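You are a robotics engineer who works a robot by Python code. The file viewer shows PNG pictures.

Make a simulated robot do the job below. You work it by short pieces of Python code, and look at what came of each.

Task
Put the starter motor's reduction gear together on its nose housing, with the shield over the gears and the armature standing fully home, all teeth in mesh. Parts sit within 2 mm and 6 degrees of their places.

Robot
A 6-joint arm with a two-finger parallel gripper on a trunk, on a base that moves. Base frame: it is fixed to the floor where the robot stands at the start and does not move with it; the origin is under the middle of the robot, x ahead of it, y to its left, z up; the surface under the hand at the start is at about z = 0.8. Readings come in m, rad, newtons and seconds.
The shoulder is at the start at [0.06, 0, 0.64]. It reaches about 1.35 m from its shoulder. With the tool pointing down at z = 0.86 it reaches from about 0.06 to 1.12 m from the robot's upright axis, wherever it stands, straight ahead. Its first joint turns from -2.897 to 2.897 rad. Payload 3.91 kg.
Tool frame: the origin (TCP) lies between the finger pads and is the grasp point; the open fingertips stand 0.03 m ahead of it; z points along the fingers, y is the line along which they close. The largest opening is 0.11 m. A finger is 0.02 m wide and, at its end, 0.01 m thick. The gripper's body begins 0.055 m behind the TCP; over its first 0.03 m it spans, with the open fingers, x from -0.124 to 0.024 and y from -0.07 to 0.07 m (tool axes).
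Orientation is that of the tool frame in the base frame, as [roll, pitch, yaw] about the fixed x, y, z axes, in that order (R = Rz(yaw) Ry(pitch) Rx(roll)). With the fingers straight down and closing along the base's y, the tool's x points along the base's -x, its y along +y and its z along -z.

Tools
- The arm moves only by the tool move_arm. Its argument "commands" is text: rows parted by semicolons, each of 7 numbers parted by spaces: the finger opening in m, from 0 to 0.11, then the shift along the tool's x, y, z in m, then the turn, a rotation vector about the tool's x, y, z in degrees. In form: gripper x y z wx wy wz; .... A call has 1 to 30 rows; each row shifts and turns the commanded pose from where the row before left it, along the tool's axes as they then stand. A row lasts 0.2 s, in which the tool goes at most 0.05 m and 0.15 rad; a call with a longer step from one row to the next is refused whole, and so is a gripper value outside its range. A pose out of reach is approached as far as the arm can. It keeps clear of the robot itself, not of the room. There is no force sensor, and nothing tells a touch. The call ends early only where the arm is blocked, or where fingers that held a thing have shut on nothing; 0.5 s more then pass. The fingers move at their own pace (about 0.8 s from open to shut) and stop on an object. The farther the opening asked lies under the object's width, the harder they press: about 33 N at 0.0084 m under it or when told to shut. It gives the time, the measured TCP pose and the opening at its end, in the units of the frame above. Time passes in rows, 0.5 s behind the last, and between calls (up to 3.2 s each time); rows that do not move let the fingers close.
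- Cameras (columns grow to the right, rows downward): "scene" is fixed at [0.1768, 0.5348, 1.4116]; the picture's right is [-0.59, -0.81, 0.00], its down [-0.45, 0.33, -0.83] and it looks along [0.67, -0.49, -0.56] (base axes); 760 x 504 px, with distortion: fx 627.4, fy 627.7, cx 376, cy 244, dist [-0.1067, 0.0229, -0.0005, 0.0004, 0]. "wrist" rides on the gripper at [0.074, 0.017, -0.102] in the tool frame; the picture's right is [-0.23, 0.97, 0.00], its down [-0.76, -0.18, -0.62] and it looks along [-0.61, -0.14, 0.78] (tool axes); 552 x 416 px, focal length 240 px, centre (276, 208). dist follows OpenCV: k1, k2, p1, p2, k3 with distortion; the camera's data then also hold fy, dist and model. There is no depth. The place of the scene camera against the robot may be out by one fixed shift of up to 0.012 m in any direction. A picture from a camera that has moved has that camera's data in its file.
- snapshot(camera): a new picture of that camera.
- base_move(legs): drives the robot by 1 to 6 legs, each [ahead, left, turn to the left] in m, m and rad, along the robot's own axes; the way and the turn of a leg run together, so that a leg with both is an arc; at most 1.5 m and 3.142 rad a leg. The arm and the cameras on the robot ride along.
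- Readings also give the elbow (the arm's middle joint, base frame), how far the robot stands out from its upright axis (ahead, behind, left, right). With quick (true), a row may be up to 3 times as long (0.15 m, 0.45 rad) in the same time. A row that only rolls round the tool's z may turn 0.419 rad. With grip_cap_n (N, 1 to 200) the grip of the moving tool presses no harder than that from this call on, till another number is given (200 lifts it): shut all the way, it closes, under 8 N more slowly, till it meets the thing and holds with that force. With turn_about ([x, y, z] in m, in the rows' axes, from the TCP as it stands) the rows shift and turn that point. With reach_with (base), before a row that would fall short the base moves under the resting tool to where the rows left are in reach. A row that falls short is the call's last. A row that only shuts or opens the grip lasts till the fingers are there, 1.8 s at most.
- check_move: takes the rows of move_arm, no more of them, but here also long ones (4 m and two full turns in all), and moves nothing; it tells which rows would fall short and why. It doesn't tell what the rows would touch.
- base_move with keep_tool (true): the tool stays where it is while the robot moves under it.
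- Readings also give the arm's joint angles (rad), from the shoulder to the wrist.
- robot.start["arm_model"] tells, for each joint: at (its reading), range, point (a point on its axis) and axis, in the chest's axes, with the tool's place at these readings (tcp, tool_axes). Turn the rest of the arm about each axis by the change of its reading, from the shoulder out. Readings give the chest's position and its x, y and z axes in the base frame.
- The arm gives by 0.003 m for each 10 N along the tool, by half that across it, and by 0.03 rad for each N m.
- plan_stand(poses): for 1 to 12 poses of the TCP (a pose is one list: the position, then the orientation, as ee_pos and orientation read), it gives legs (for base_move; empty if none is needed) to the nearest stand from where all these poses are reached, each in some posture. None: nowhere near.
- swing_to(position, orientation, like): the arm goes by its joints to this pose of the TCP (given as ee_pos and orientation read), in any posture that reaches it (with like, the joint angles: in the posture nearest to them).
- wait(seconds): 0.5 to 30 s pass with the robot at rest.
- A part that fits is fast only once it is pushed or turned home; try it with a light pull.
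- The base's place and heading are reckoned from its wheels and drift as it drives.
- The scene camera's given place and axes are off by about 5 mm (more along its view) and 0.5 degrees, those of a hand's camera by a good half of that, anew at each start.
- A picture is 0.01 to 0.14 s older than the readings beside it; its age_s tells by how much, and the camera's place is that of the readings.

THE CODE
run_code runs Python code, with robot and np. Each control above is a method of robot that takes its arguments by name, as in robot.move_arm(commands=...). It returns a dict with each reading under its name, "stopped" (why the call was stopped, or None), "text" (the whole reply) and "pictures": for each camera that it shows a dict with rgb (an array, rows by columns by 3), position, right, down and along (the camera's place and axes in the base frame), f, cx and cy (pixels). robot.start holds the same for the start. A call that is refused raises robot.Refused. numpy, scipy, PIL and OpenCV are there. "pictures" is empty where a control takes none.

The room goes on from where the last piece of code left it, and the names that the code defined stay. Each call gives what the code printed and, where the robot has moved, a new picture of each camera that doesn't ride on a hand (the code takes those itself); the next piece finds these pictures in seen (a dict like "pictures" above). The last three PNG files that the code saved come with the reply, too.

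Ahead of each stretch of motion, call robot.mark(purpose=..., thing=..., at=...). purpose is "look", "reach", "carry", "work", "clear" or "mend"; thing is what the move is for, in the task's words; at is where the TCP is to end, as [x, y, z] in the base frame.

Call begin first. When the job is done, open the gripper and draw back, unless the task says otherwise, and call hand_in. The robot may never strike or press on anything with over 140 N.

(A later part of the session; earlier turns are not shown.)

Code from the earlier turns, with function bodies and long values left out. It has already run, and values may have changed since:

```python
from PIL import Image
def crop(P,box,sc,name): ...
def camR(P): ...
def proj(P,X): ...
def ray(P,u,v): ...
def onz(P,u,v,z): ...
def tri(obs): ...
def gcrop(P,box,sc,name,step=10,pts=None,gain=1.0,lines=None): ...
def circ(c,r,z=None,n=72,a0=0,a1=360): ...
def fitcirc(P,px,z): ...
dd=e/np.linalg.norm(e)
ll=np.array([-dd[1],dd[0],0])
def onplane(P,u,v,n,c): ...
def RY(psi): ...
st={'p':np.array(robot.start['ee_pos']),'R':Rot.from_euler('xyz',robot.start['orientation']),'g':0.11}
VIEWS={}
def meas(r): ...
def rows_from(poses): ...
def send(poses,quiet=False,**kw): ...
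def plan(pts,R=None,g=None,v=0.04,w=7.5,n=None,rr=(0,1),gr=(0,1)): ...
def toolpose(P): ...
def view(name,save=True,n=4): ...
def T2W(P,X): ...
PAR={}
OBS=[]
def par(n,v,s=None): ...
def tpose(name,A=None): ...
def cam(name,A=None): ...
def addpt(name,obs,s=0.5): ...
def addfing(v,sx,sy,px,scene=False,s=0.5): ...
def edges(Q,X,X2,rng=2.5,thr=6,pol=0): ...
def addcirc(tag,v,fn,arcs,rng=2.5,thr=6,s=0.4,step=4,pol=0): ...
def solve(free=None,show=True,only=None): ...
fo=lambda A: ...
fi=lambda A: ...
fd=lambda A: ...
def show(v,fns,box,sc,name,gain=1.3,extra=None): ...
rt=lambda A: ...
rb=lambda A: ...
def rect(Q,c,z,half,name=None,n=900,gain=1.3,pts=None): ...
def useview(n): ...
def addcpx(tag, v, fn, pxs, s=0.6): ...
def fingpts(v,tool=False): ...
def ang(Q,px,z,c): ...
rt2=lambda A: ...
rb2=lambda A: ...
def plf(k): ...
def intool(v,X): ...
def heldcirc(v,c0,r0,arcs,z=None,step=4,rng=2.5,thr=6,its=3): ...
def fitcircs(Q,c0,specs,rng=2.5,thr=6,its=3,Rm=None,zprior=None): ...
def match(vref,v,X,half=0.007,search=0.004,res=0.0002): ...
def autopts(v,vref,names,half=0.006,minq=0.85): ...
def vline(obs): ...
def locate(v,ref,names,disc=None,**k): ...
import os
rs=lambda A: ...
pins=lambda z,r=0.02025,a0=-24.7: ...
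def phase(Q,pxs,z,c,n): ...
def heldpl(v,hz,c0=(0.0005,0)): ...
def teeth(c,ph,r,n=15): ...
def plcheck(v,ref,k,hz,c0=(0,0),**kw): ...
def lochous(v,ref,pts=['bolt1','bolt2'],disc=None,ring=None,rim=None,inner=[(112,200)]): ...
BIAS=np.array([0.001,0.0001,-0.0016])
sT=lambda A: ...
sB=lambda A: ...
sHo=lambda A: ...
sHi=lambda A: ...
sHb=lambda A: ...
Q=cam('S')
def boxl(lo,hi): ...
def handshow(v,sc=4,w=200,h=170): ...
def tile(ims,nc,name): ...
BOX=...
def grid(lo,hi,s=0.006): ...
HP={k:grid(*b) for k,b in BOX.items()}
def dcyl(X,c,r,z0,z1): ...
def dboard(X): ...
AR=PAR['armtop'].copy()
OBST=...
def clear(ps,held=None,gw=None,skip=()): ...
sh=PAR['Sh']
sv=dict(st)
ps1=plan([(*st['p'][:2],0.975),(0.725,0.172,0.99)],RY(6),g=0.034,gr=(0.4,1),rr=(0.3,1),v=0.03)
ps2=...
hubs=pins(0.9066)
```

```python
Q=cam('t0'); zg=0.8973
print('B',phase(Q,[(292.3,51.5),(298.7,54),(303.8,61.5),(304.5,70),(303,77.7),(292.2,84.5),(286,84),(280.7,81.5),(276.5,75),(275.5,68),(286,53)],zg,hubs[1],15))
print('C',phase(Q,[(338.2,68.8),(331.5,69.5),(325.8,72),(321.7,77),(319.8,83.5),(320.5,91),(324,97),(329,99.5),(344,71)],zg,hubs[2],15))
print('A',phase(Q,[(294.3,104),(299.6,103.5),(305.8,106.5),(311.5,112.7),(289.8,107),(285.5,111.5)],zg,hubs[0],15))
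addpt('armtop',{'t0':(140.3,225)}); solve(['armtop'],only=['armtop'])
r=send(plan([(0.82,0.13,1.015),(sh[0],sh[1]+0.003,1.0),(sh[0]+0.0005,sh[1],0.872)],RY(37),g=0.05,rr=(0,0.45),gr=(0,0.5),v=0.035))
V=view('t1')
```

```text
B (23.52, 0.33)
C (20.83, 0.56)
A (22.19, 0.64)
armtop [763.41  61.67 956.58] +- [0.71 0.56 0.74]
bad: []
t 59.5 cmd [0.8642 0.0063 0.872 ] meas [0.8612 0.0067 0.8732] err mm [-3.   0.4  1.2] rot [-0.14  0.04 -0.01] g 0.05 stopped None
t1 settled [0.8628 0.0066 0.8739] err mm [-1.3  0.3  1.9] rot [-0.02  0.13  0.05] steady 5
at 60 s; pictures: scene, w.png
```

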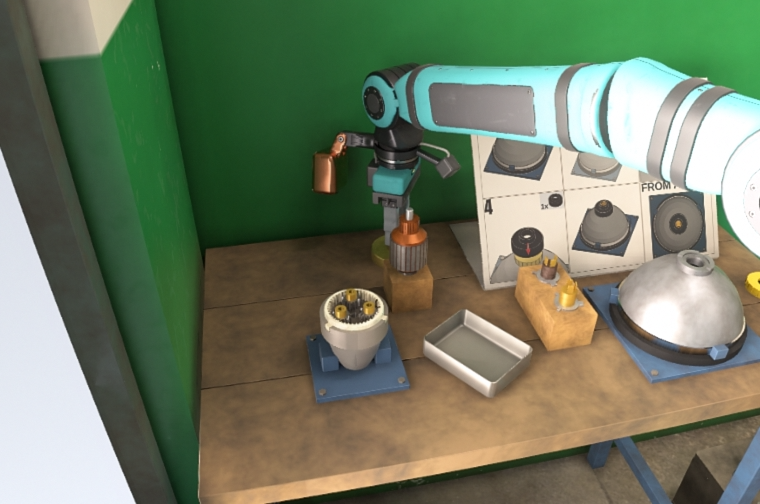

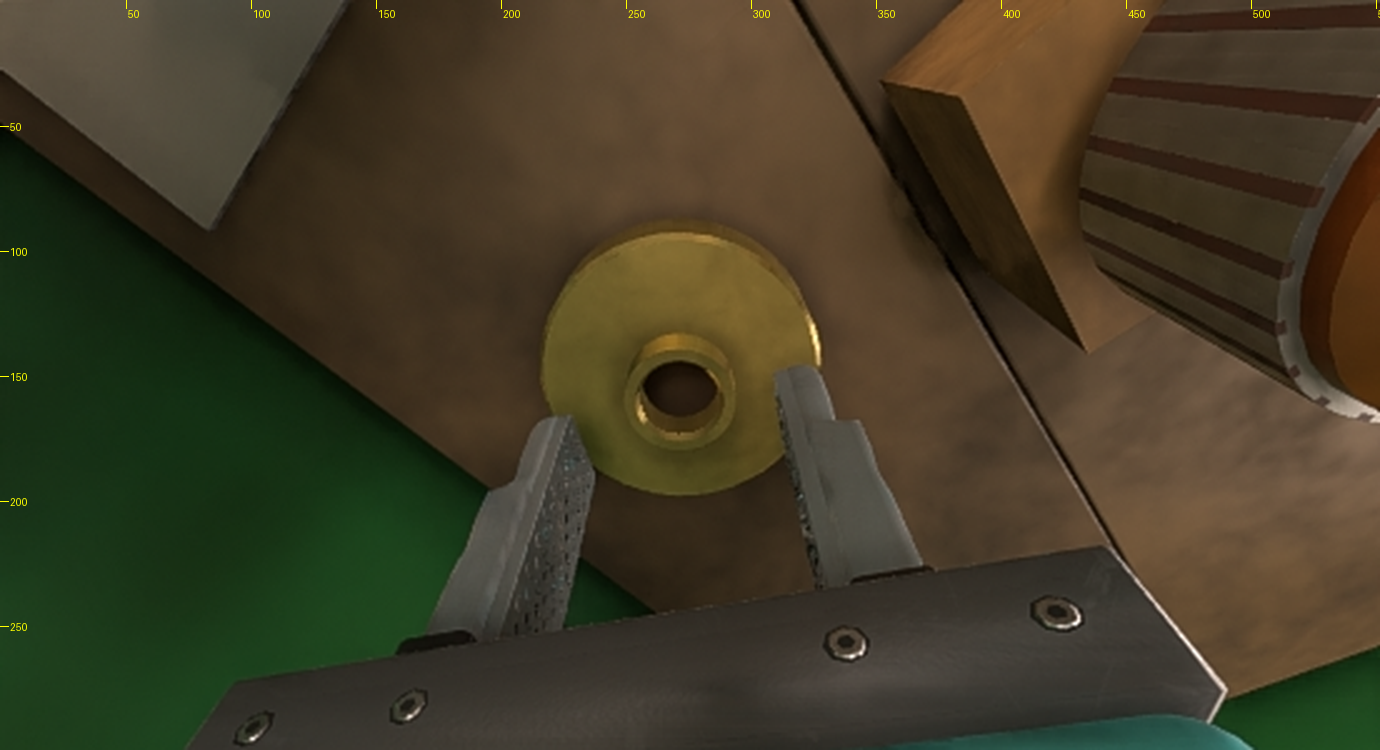

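```python
useview('t1')
addcpx('sT','t1',sT,[(272,197.7),(272,95)]); addcpx('sHo','t1',sHo,[(249.6,160),(293.7,159),(272,179.3)]); solve(['e_t1'],only=['s'],show=False)
for it in range(2):
    addcirc('sT','t1',sT,[(-15,62)],rng=1.5,thr=3); addcirc('sHo','t1',sHo,[(-60,110)],rng=1.2,thr=1.5,step=10); addcirc('sHb','t1',sHb,[(165,245)],rng=1.5,thr=2,step=10); addcirc('sB','t1',sB,[(170,240)],rng=2,thr=2)
    addcirc('sT','r1',sT,[(-110,0)],rng=1.5,thr=3)
    solve(['Sh','ShT','ShB','ShH','e_t1'],only=['s'],show=it==1)
show('t1',[sT,sB,sHo,sHi,sHb],(205,78,340,208),8,'a.png',gain=1.8)
rect(cam('t0'),PAR['H'],zg,0.04,'b.png',n=1100,gain=1.5,pts=np.concatenate([teeth(h,23.3,0.0115) for h in hubs]))
print(intool('t1',[*PAR['Sh'],PAR['ShH'][0]]))
```

```text
Sh [863.36   6.75] +- [0.22 0.39]
ShT [815.88  39.87] +- [0.48 0.25]
ShB [41.22] +- [0.3]
ShH [826.93  15.47  12.44] +- [0.44 0.11 0.18]
e_t1 [-0.6  -0.45 -1.04 -1.27  1.14 -0.01] +- [0.3  0.51 0.48 2.98 2.94 3.  ]
bad: [('sT@r3', 1.4), ('sHo@r3', 1.7)]
[-0.0014 -0.0002  0.0459]
at 60 s; pictures: a.png, b.png
```

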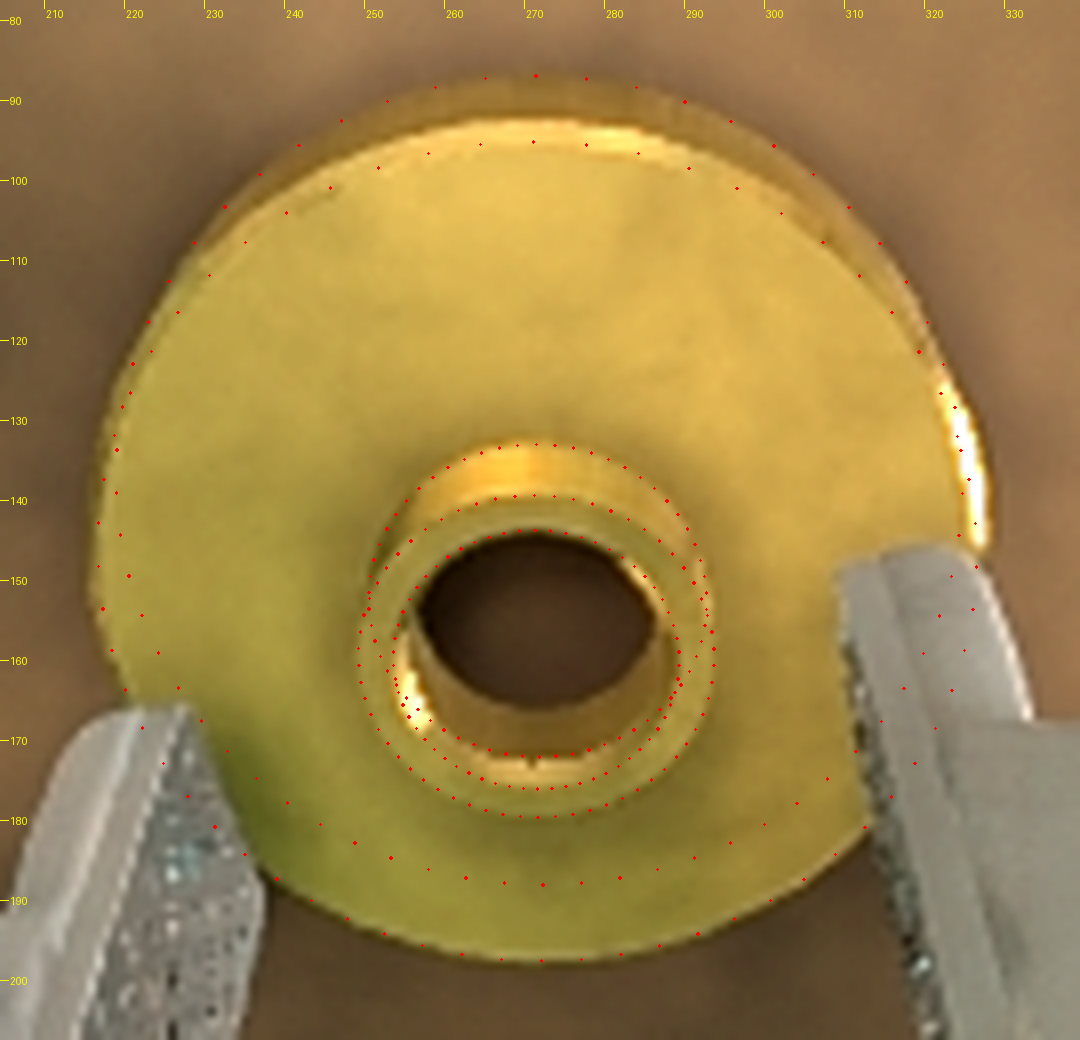

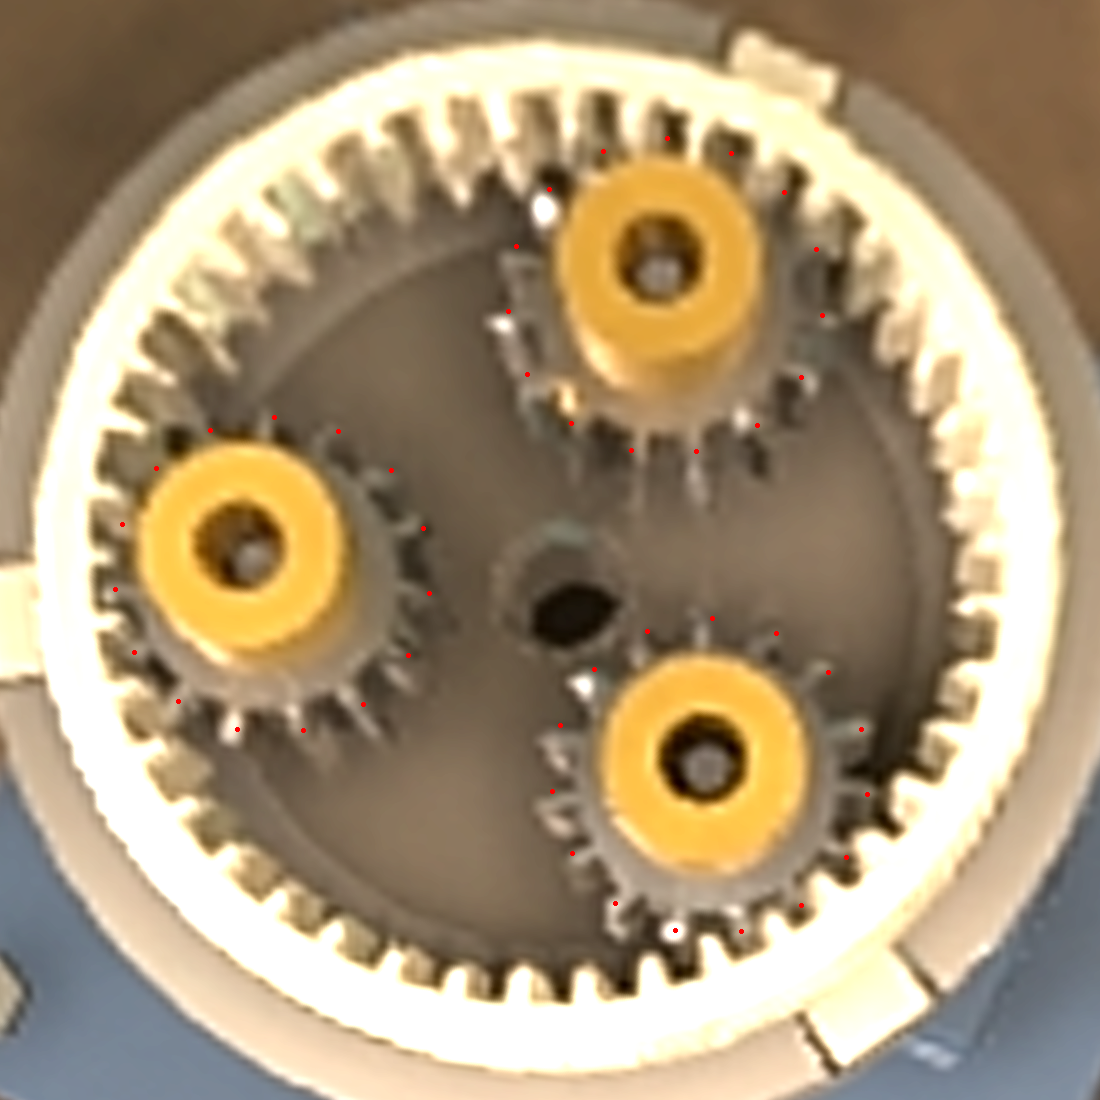

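```python
q=np.array([0.8642,0.0066,0.8472]); clear([(q,st['R'],0.044)])
r=send(plan([q],v=0.01,g=0.044))
V=view('t2',False)
def shspec():
    h=PAR['ShH'][0]; return [(PAR['ShT'][1],h-PAR['ShT'][0],[(160,200)],3),(PAR['ShH'][1],h-PAR['ShT'][0],[(-40,40)],8),(PAR['ShH'][1],0,[(130,230)],8),(PAR['ShH'][2],0,[(-35,35)],8)]
cs,e,f,X=fitcircs(cam('T:t2'),[-0.001,0,0.0215],shspec(),rng=2.5,thr=1.5); print(cs,e,f)
if e<0.6 and f>0.7 and np.abs(cs[:2]).max()<0.003:
    r=send([(q,st['R'],0.037),(q,st['R'],0.0)],grip_cap_n=20); V=view('t3',False)
    cs,e,f,X=fitcircs(cam('T:t3'),cs,shspec(),rng=2,thr=1.5); print(cs,e,f)
gcrop(V,(195,85,350,235),7,'a.png',gain=1.8,pts=proj(cam('T:t2'),X))
```

```text
1 {'back': (21.7, 'copper', 0), 'left': (188.3, 'copper', 0), 'board': (27.5, 'cam', 0), 'armature': (27.0, 'body', 0), 'housing': (159.8, 'body', 0)}
t 60.7 cmd [0.8642 0.0066 0.8472] meas [0.8622 0.0072 0.8493] err mm [-2.   0.6  2.1] rot [-0.01  0.35  0.1 ] g 0.0441 stopped None
t2 settled [0.8626 0.0076 0.8487] err mm [-1.6  1.   1.5] rot [-0.    0.32 -0.  ] steady 5
[-0.0003 -0.0003  0.0216] 0.24 1.0
t 62.0 cmd [0.8642 0.0066 0.8472] meas [0.862  0.0074 0.8494] err mm [-2.2  0.8  2.2] rot [ 0.11  0.01 -0.3 ] g 0.0298 stopped None
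t3 settled [0.8628 0.0076 0.8493] err mm [-1.4  1.   2.1] rot [0.18 0.11 0.02] steady 5
[-0.001   0.      0.0224] 0.34 0.98
at 62 s; pictures: scene, a.png
```

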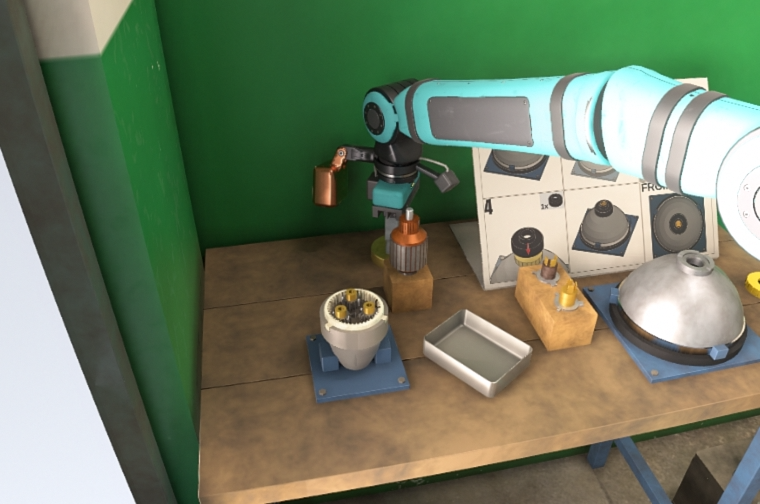

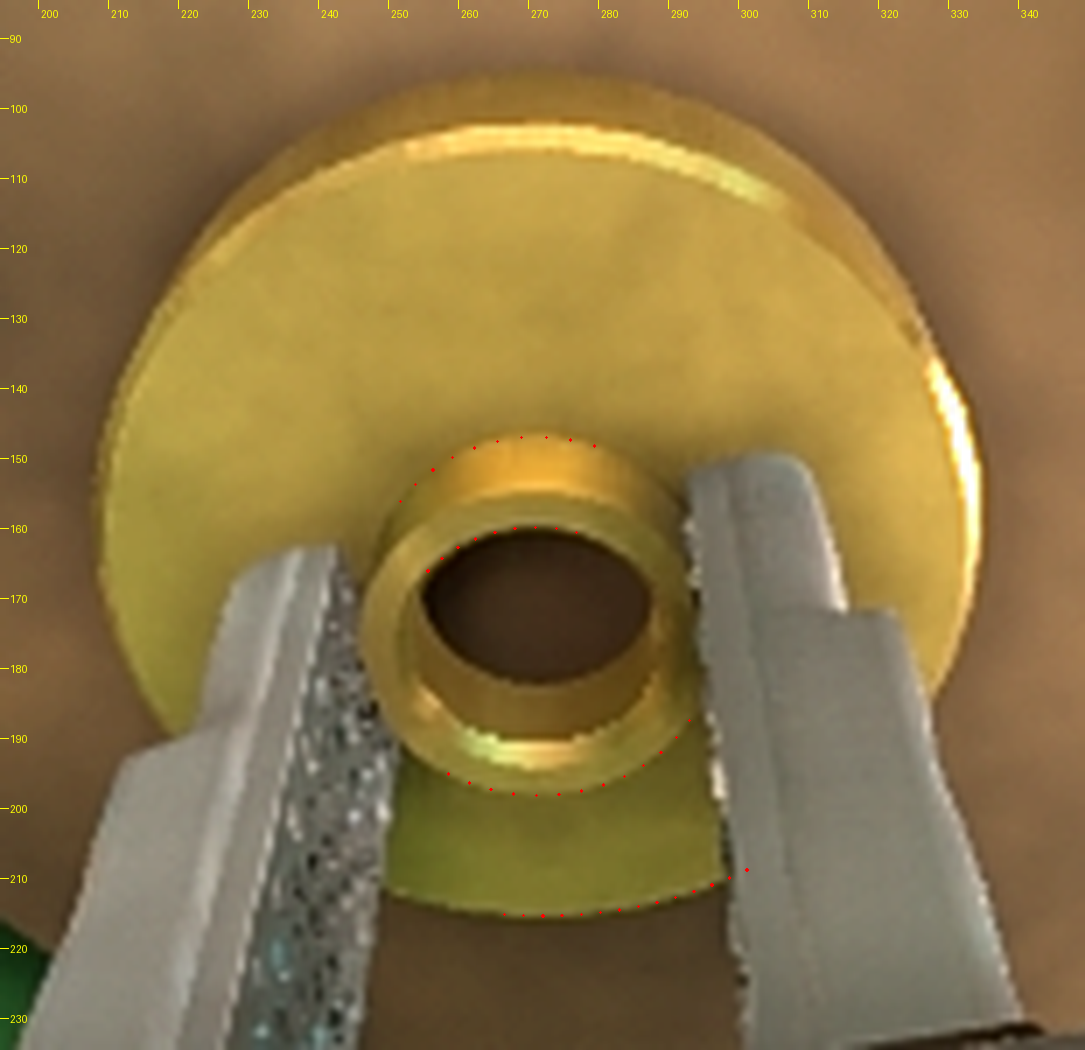

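```python
SHH=PAR['ShH'][0]-PAR['zt'][0]; heldS=np.r_[circ(cs+[0,0,SHH],0.0415),circ(cs+[0,0,0.011],0.0415)]
t=np.r_[PAR['H'],0]-st['R'].apply([cs[0],cs[1],0])+BIAS
ps=plan([(*st['p'][:2],0.93),(0.85,0.17,0.99),(t[0],t[1],1.005),(t[0],t[1],0.955)],v=0.033)+[(np.array([t[0],t[1],z]),st['R'],0.) for z in (0.952,0.9505)]
clear(ps[:-4],heldS,0.03); print([np.round(p[0],3) for p in ps[-7:]])
robot.mark(purpose='carry',thing='shield',at=[t[0],t[1],0.9426])
r=send(ps)
V=view('t4')
```

```text
13 {'back': (21.8, 'copper', 0), 'left': (60.8, 'copper', 9), 'board': (28.3, 'cam', 0), 'armature': (25.4, 'held', 2), 'housing': (24.6, 'held', 12)}
[array([0.757, 0.189, 0.998]), array([0.726, 0.196, 0.995]), array([0.704, 0.2  , 0.981]), array([0.697, 0.202, 0.964]), array([0.696, 0.202, 0.955]), array([0.696, 0.202, 0.952]), array([0.696, 0.202, 0.95 ])]
t 65.7 cmd [0.6962 0.202  0.9505] meas [0.6953 0.2028 0.9533] err mm [-0.9  0.8  2.8] rot [0.02 0.23 0.05] g 0.0298 stopped None
t4 settled [0.6947 0.203  0.9532] err mm [-1.5  1.   2.7] rot [0.04 0.12 0.06] steady 5
at 66 s; pictures: scene, w.png
```

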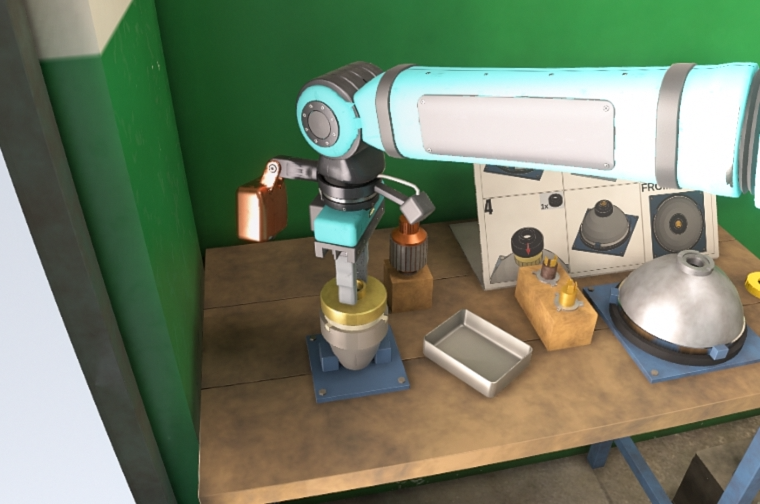

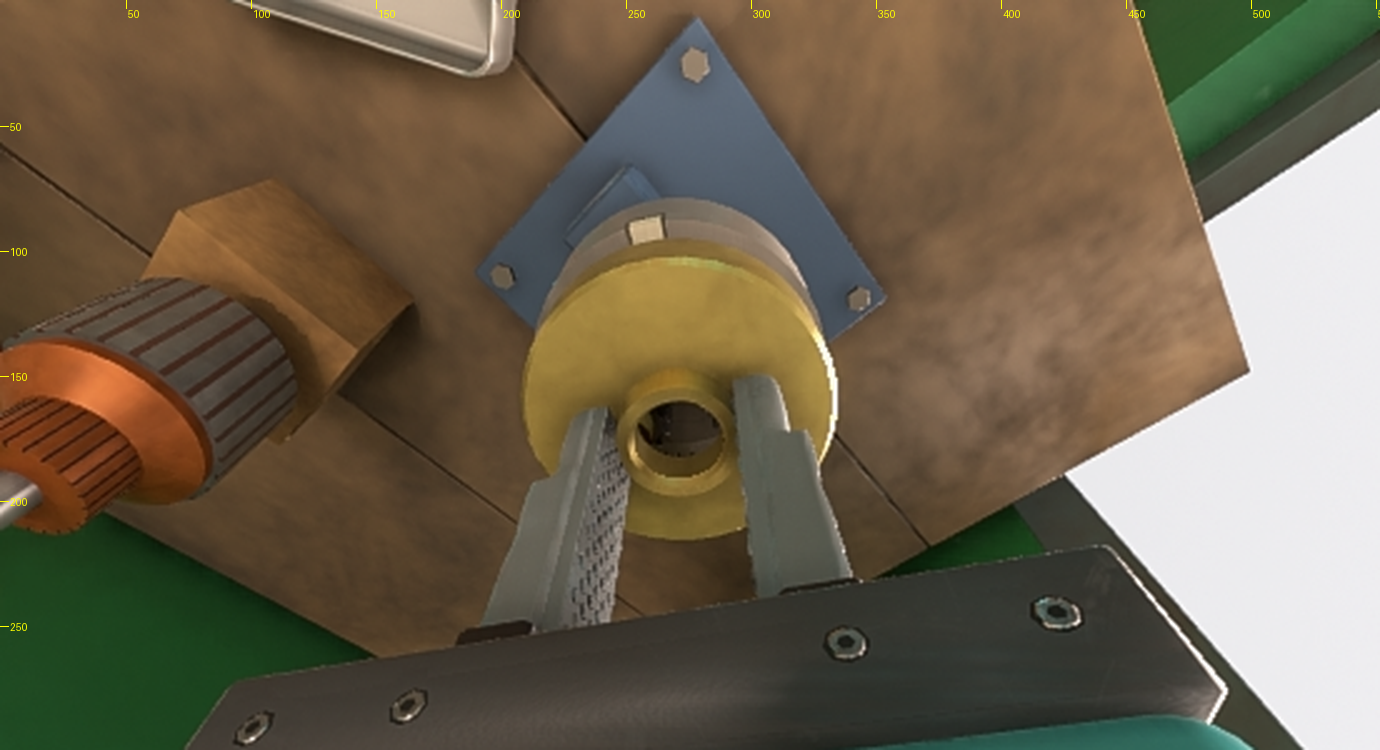

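```python
par('Hlow',[0.870,0.043]); fl=lambda A:(*A['H'],A['Hlow'][0],A['Hlow'][1])
addcpx('Hl','r9',fl,[(268,85.3)]); addcpx('Hl','S',fl,[(354,349)]); solve(['Hlow'],only=['Hl'],show=False)
for it in range(2):
    for v in ['r9','q4','q7','s4','s5','r5']: addcirc('Hl',v,fl,[(135,185)],rng=2)
    solve(['Hlow'],only=['Hl'],show=it==1)
addpt('bolt4',{'h1':(248,103.7),'t0':(240.4,103.8)}); OBS.append(('bolt4z',lambda A:np.array([(A['bolt4'][2]-A['bolt1'][2])/0.0002]))); solve(['bolt4'],only=['bolt4'])
par('lugB',[*(PAR['H']+0.0402*np.array([np.cos(np.radians(215.5)),np.sin(np.radians(215.5))])),PAR['Hrim'][0]])
def loch2(v,ref=None,arc=(185,245),pts=('bolt1','bolt2','bolt4')):
    useview(v); OBS[:]=[o for o in OBS if not o[0].endswith('@'+v)]
    if ref: autopts(v,ref,pts,minq=0.75)
    else: autopts(v,'s4',['bolt1','bolt2'],minq=0.75); autopts(v,'t0',['bolt4'],minq=0.75)
    solve(['e_'+v],show=False)
    for it in range(2): addcirc('Hl',v,fl,[arc],rng=2,step=2,thr=3); solve(['e_'+v],show=(it==1))
    p,R=tpose(v); print(v,'true',p,'-cmd mm',np.round((p-VIEWS[v]['cp'])*1000,2),np.round((R*VIEWS[v]['cR'].inv()).as_rotvec(degrees=True),2)); return p,R
p,R=loch2('t4')
cs,e,f,X=fitcircs(cam('T:t4'),cs,shspec(),rng=2,thr=1.5); print(cs,e,f)
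bot=p+R.apply(cs+[0,0,SHH]); print('bottom',bot,'off',(PAR['H']-bot[:2])*1000)
def shscene(v,bot):
    c,e,f,X=fitcircs(cam('S:'+v),bot,[(0.0412,0,[(75,215)],5),(0.0404,0.0162,[(-125,-50),(5,50)],5)],rng=2,thr=3,zprior=(bot[2],0.00002)); print('scene',c,e,f,'off',(PAR['H']-c[:2])*1000); return X
X=shscene('t4',bot)
show('t4',[fl,fo],(190,70,350,230),7,'a.png',gain=1.1,extra=circ(bot,0.0412)); show('S:t4',[fl,fo],(310,265,400,355),11,'b.png',gain=1.1,extra=np.r_[circ(bot,0.0412),circ(bot+[0,0,0.0162],0.0404)])
```

```text
Hlow [865.92  43.13] +- [0.51 0.11]
bad: []
bolt4 [720.73 135.12 809.64] +- [0.39 0.43 0.2 ]
bad: []
bolt1 [343.1 119. ] 0.84; bolt2 [277.7  25.2] 0.97; 
bolt4 [200.8 110.1] 0.92; 
e_t4 [ 0.58 -0.76 -0.2   0.14 -1.29 -0.57] +- [0.28 0.3  0.62 2.31 2.37 2.14]
bad: [('sT@r3', 1.4), ('sHo@r3', 1.7)]
t4 true [0.6953 0.2023 0.953 ] -cmd mm [-0.95  0.22  2.47] [0.05 0.04 0.03]
[-0.0013 -0.0001  0.0227] 0.35 0.96
bottom [0.6963 0.203  0.9029] off [-0.2999 -0.4573]
scene [0.6967 0.2017 0.9029] 0.3 0.96 off [-0.6968  0.8995]
at 66 s; pictures: a.png, b.png
```

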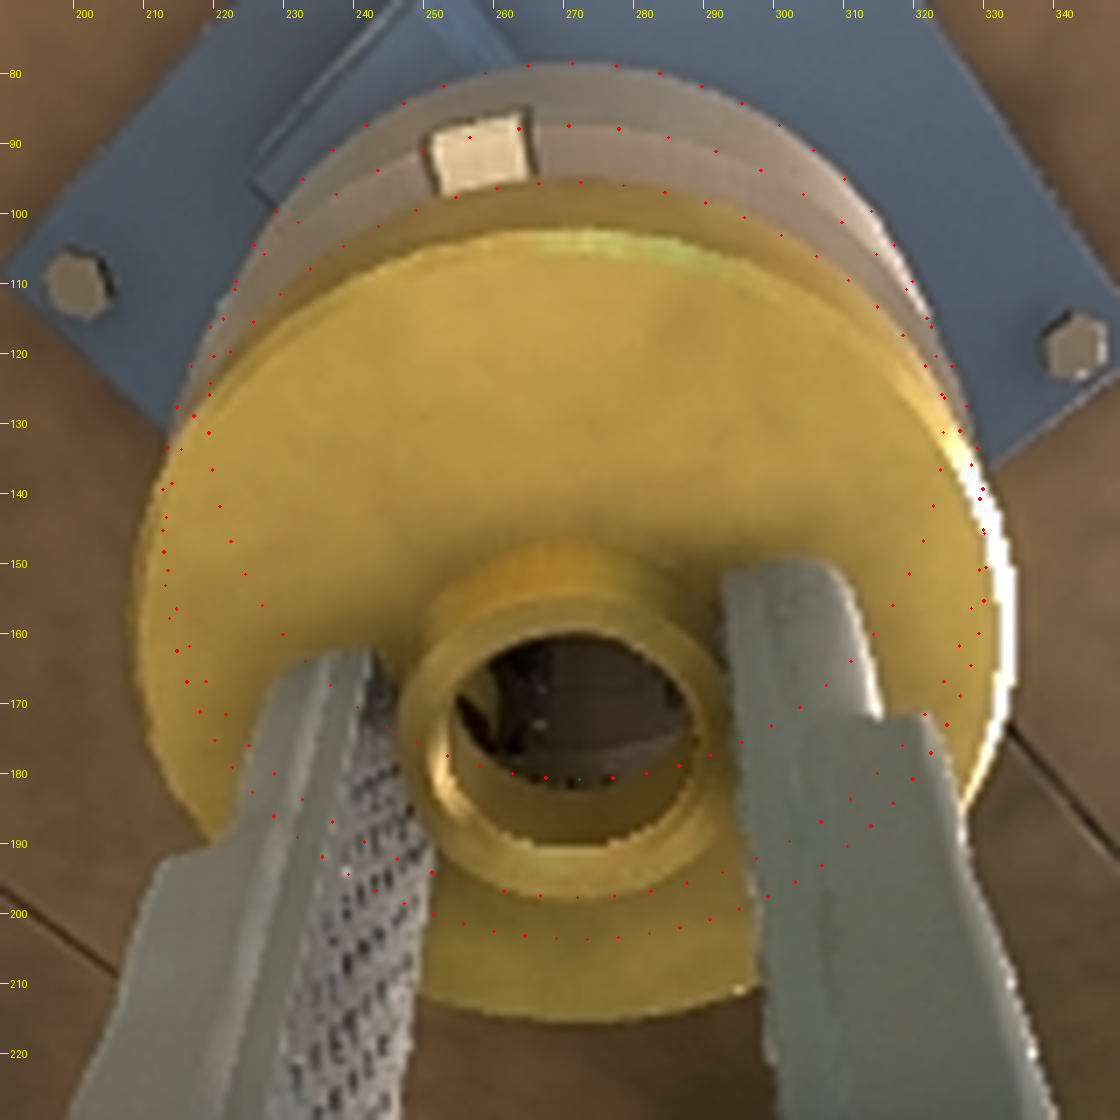

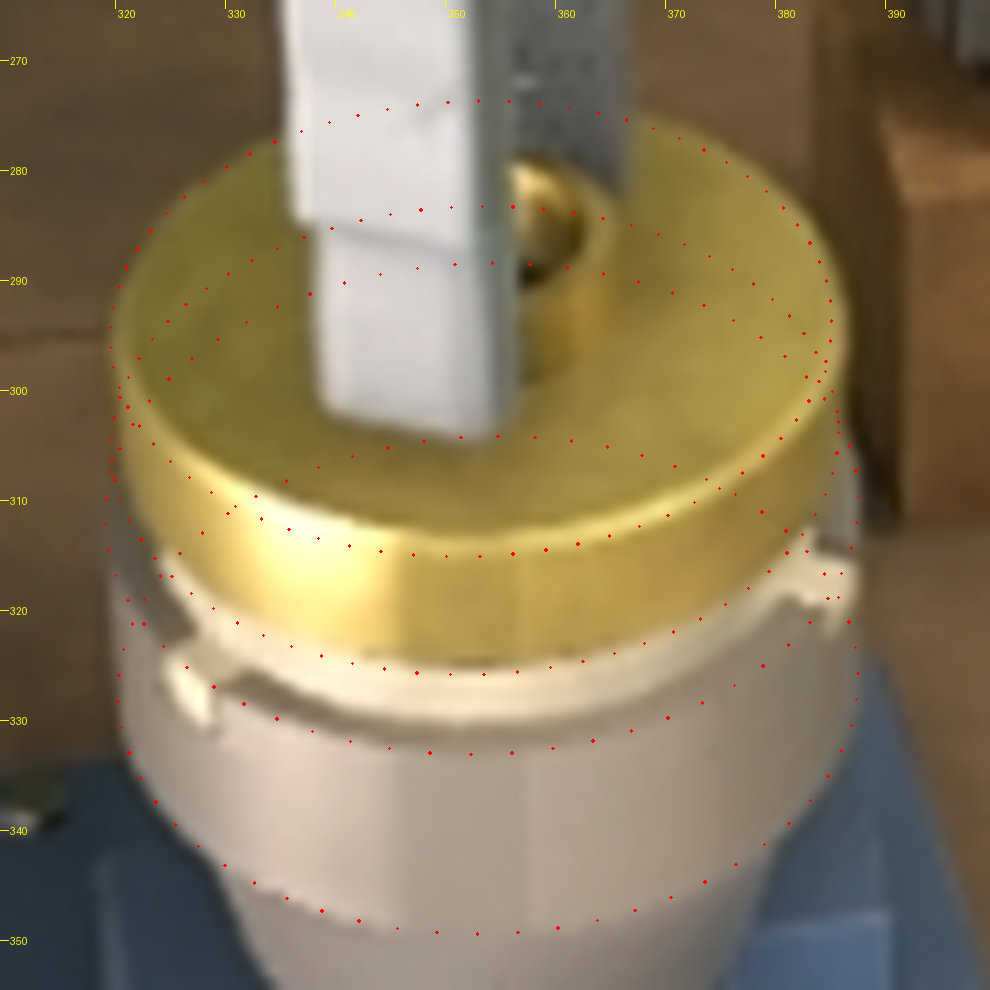

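```python
q=st['p']+[-0.0004,0.0001,0]
r=send([(q+[0,0,-z],st['R'],0.) for z in (0.0015,0.0035,0.0055,0.0075)])
if r['ee_pos'][2]-st['p'][2]<0.0035:
    r=send([(q+[0,0,-z],st['R'],0.) for z in (0.0095,0.0115)])
V=view('t5',False); p,R=loch2('t5','t4')
cs2,e,f,X=fitcircs(cam('T:t5'),cs,shspec(),rng=2,thr=1.5); print(cs2,e,f)
bot=p+R.apply(cs2+[0,0,SHH]); print('bottom',bot,'off',(PAR['H']-bot[:2])*1000,'rim',PAR['Hrim'][0]); shscene('t5',bot)
show('t5',[],(190,70,350,230),7,'a.png',gain=1.1,extra=circ(bot,0.0412)); gcrop(V['scene'],(310,265,400,355),11,'b.png')
```

```text
t 67.2 cmd [0.6958 0.2021 0.943 ] meas [0.6946 0.2041 0.9454] err mm [-1.2  2.   2.4] rot [0.02 0.23 0.05] g 0.0297 stopped None
t 68.1 cmd [0.6958 0.2021 0.939 ] meas [0.6939 0.2042 0.9412] err mm [-1.9  2.1  2.2] rot [0.08 0.14 0.05] g 0.0297 stopped None
t5 settled [0.694  0.2029 0.9415] err mm [-1.8  0.8  2.5] rot [0.06 0.1  0.03] steady 5
bolt1 [345.  123.1] 0.89; bolt2 [276.4  26.7] 0.94; bolt4 [197.5 114. ] 0.93; 
e_t5 [ 0.6  -0.19  0.42 -0.1  -0.68 -1.64] +- [0.25 0.27 0.57 2.24 2.18 2.08]
bad: [('sT@r3', 1.4), ('sHo@r3', 1.7)]
t5 true [0.6946 0.2027 0.9419] -cmd mm [-1.18  0.57  2.92] [ 0.05  0.06 -0.07]
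[-0.0014 -0.0001  0.0226] 0.3 1.0
bottom [0.6957 0.2035 0.8919] off [ 0.2919 -0.945 ] rim 0.8928874099545117
scene [0.6954 0.203  0.8919] 0.59 1.0 off [ 0.6325 -0.4343]
at 68 s; pictures: scene, a.png, b.png
```

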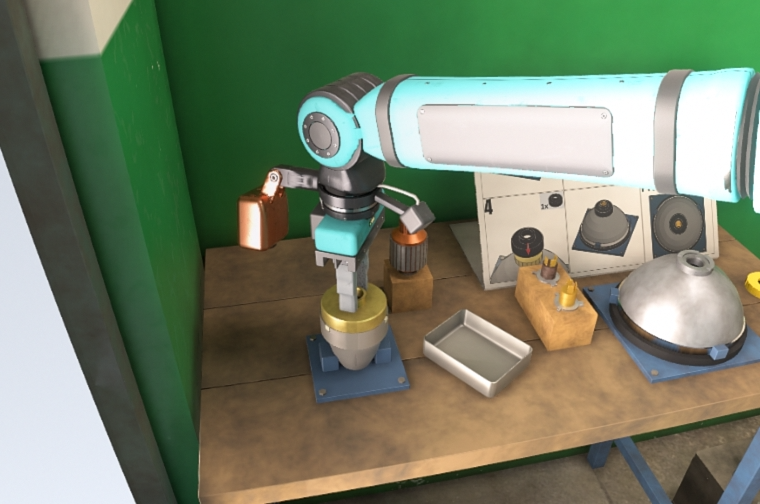

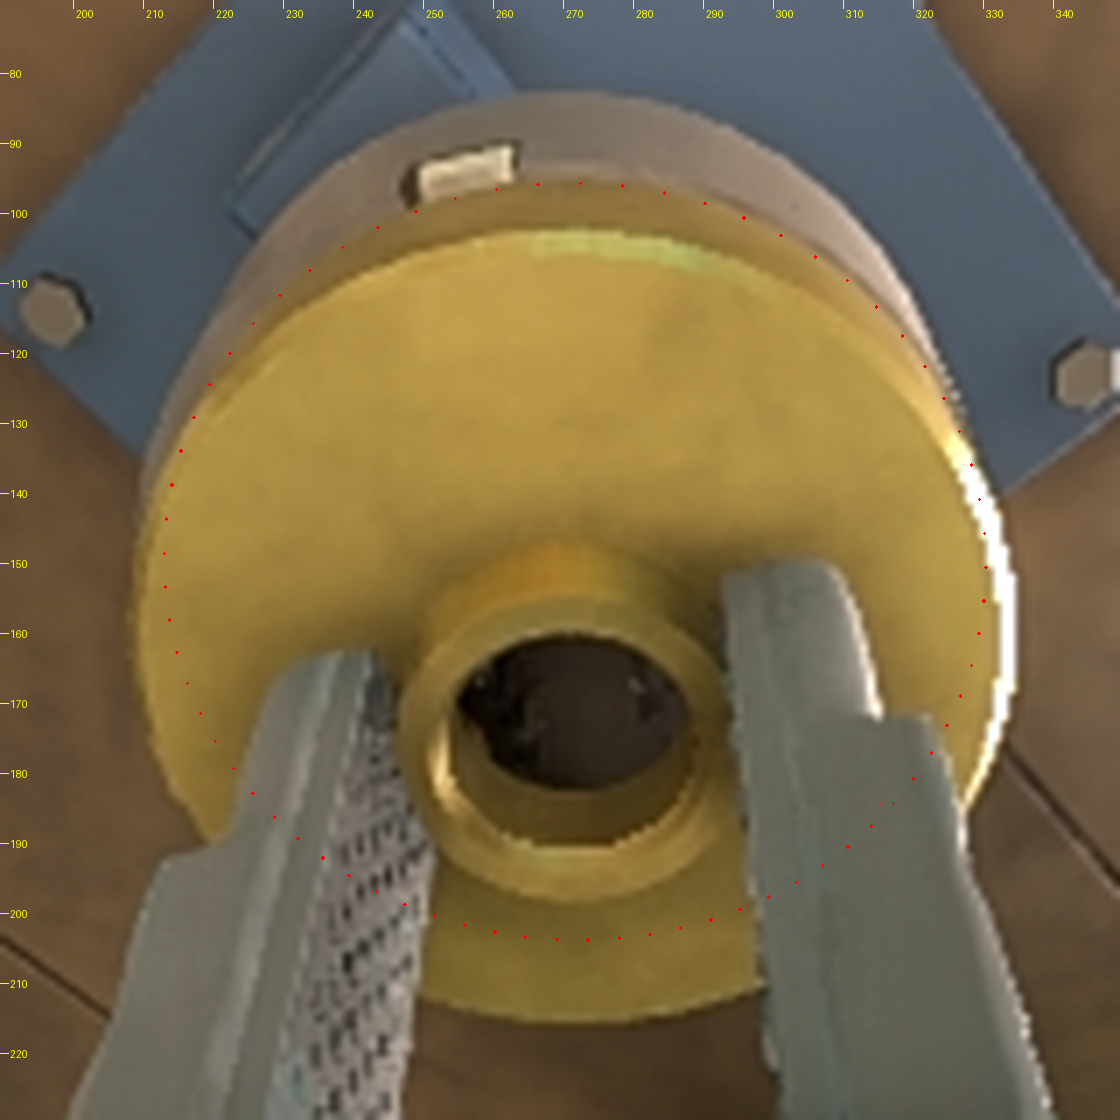

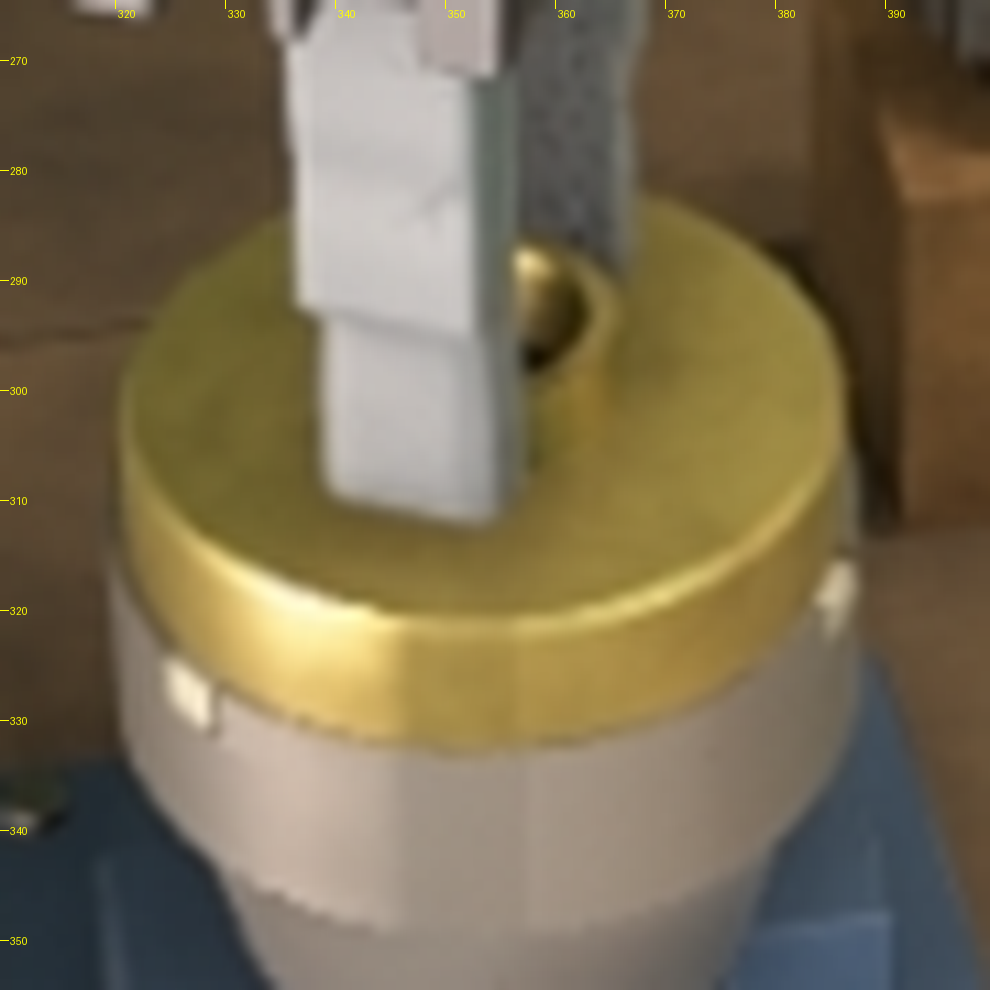

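```python
robot.mark(purpose='work',thing='shield',at=[0.696,0.2017,0.941])
r=send([(st['p']+[0.0003,-0.0005,-0.0005],st['R'],0.),(st['p']+[0.0003,-0.0005,-0.002],st['R'],0.)])
V=view('t6',False); p,R=loch2('t6','t5')
gcrop(VIEWS['t0'],(120,105,230,240),8,'a.png',step=5,gain=1.3); gcrop(VIEWS['t4'],(0,60,175,225),6,'b.png',gain=1.3); gcrop(VIEWS['p1'],(0,195,140,310),8,'c.png',gain=1.8)
```

```text
t 68.6 cmd [0.6961 0.2016 0.937 ] meas [0.6943 0.2042 0.9412] err mm [-1.8  2.6  4.2] rot [-0.01  0.07 -0.18] g 0.0297 stopped None
t6 settled [0.6943 0.2029 0.9415] err mm [-1.8  1.3  4.5] rot [0.03 0.15 0.  ] steady 5
bolt1 [344.9 123.3] 0.96; bolt2 [276.5  26.4] 0.97; bolt4 [197.5 113.8] 0.97; 
e_t6 [ 0.56 -0.13  0.39 -0.23 -0.28 -0.5 ] +- [0.25 0.27 0.58 2.25 2.17 2.01]
bad: [('sT@r3', 1.4), ('sHo@r3', 1.7)]
t6 true [0.6949 0.2028 0.9419] -cmd mm [-1.2   1.15  4.92] [ 0.02  0.14 -0.03]
at 69 s; pictures: scene, a.png, b.png, c.png
```

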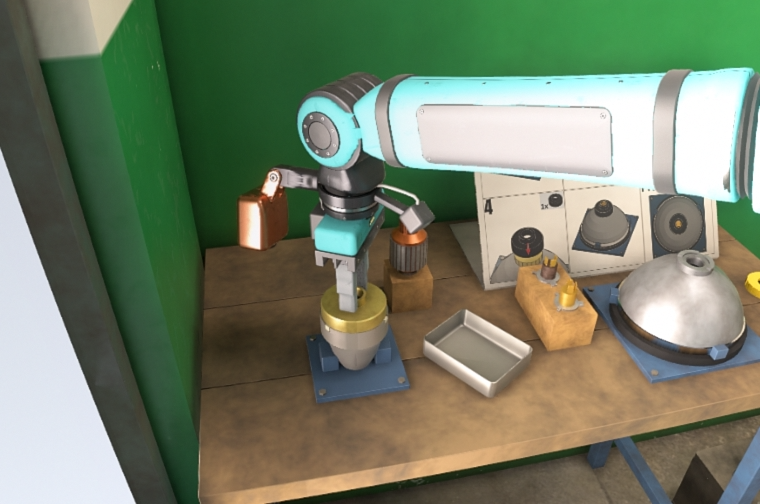

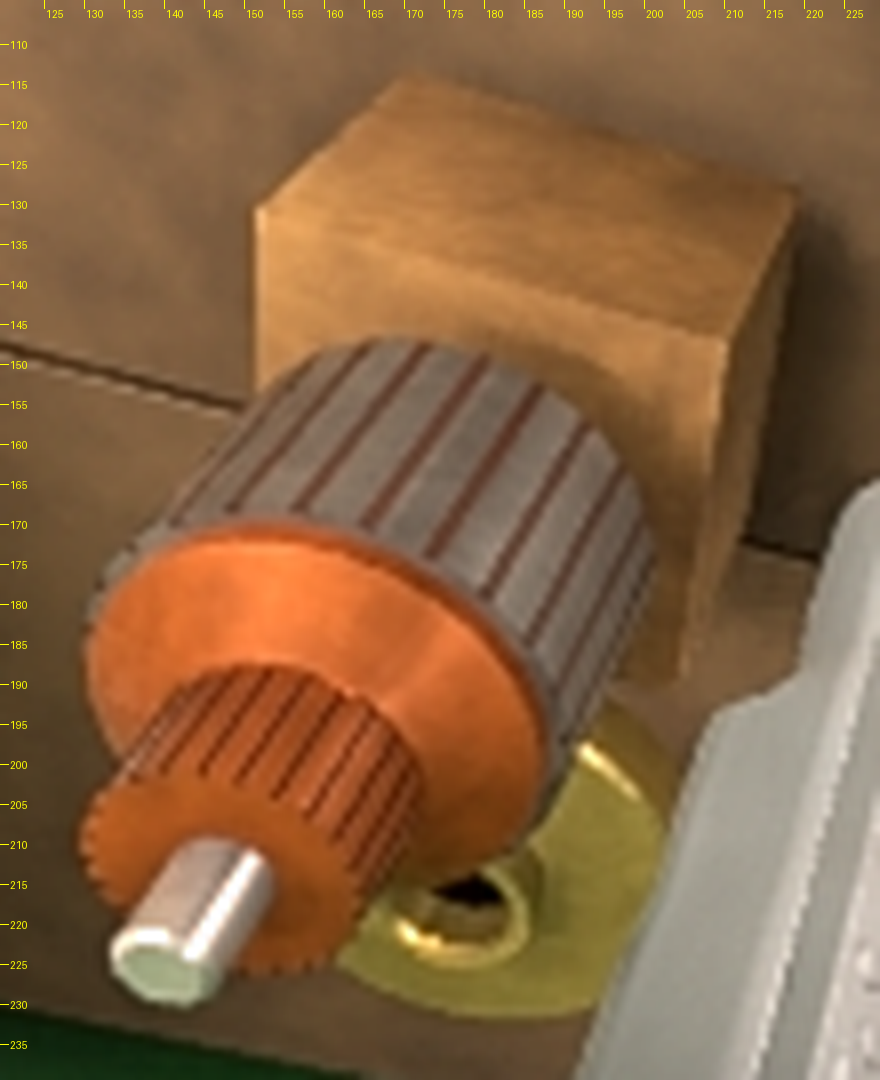

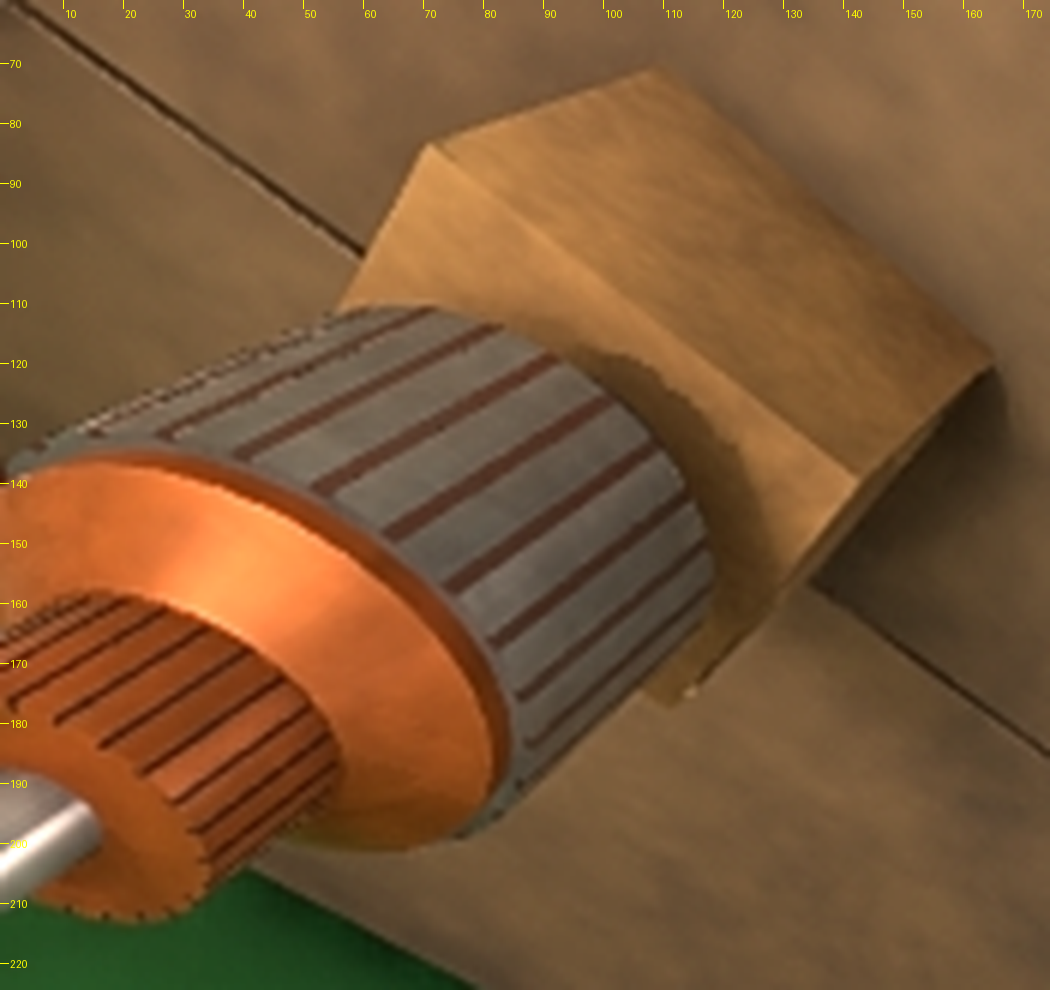

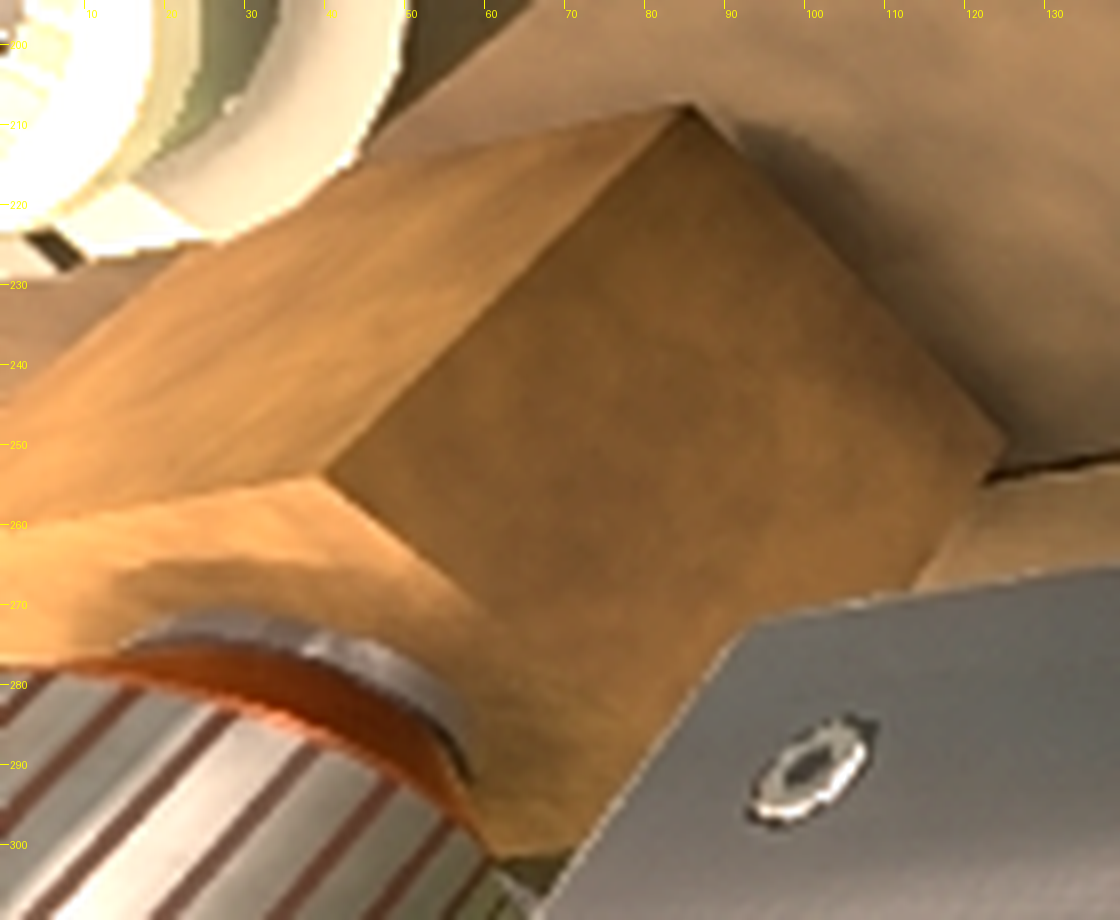

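```python
par('Ax',PAR['armtop'][:2]); par('AL',[0.027,0.868,0.91]); par('AC',[0.014,0.922,0.94]); par('AK',[0.019,0.853])
aLb=lambda A:(*A['Ax'],A['AL'][1],A['AL'][0]); aLt=lambda A:(*A['Ax'],A['AL'][2],A['AL'][0]); aCb=lambda A:(*A['Ax'],A['AC'][1],A['AC'][0]); aCt=lambda A:(*A['Ax'],A['AC'][2],A['AC'][0]); aK=lambda A:(*A['Ax'],A['AK'][1],A['AK'][0])
sb0=[(165,147),(172.8,147.2),(180.2,148.9),(187.2,152.4),(193.2,157.2),(197.5,162.7),(200.3,168.3)]; st0=[(141.2,170),(148.3,168.2),(156.5,168),(165,170.3),(173,174),(180,179.2),(185.2,185.3),(188.7,191.5)]
sb4=[(72,110.6),(82.5,113.7),(92.8,118.6),(101.5,125.3),(108.8,132.7),(114,141),(117.3,149)]; st4=[(26.3,132.3),(39,135.8),(52.3,141.5),(64,149),(73.8,157.8),(81,167),(85.7,176.2),(87.3,184)]
addcpx('aLb','t0',aLb,sb0); addcpx('aLt','t0',aLt,st0); addcpx('aLb','t4',aLb,sb4); addcpx('aLt','t4',aLt,st4)
addcpx('aLb','S',aLb,[(408,271.3)]); addcpx('aLb','p1',aLb,[(5.5,278.3),(16.5,280),(28.3,283),(39,287),(48.5,292),(56,297)],1.0)
addcpx('aCb','t0',aCb,[(152,187.4),(163,191),(171,199)]); addcpx('aCt','t0',aCt,[(129.3,209),(144.5,201.3),(153.6,204),(161,209.3),(164.7,219),(155,226.3)])
addcpx('aCb','t4',aCb,[(15,157.7),(35,163.3),(52,177)]); addcpx('aCt','t4',aCt,[(8.5,180),(16,184),(23,188.5),(31.5,198),(34,206),(22,213.3),(5,210)])
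addcpx('aK','p1',aK,[(28,270.2),(45,274.5),(57.5,283)],1.0); addcpx('aK','S',aK,[(408,275.5)])
solve(['Ax','AL','AC','AK'],only=['aL','aC','aK'])
print('block top',tri([(cam('t0'),210,146.8),(cam('t4'),142.5,139),(cam('p1'),39.7,253.8),(cam('S'),392,282)]))
print(PAR['armtop'])
print([ang(cam('t0'),px,PAR['AL'][2],PAR['Ax'])[0] for px in st0]); print([ang(cam('t4'),px,PAR['AL'][2],PAR['Ax'])[0] for px in st4])
show('t0',[aLb,aLt,aCb,aCt],(120,105,230,240),8,'a.png'); show('S:t0',[aLb,aLt,aCb,aCt,aK],(370,195,450,300),10,'b.png')
```

```text
Ax [763.49  61.56] +- [0.43 0.38]
AL [ 26.65 869.38 912.63] +- [0.47 0.36 0.41]
AC [ 14.1  923.75 942.83] +- [0.17 0.55 0.41]
AK [ 18.43 855.97] +- [4.71 2.76]
bad: []
block top (array([0.7488, 0.1009, 0.855 ]), [array([-0. ,  0.6]), array([-0.1,  0.3]), array([-1.,  1.]), array([0.1, 1. ])])
[0.7634 0.0617 0.9566]
[194.03, 178.93, 163.65, 148.59, 133.53, 118.05, 102.47, 87.21]
[193.59, 178.74, 163.2, 148.38, 133.34, 118.13, 102.32, 87.62]
at 69 s; pictures: a.png, b.png
```

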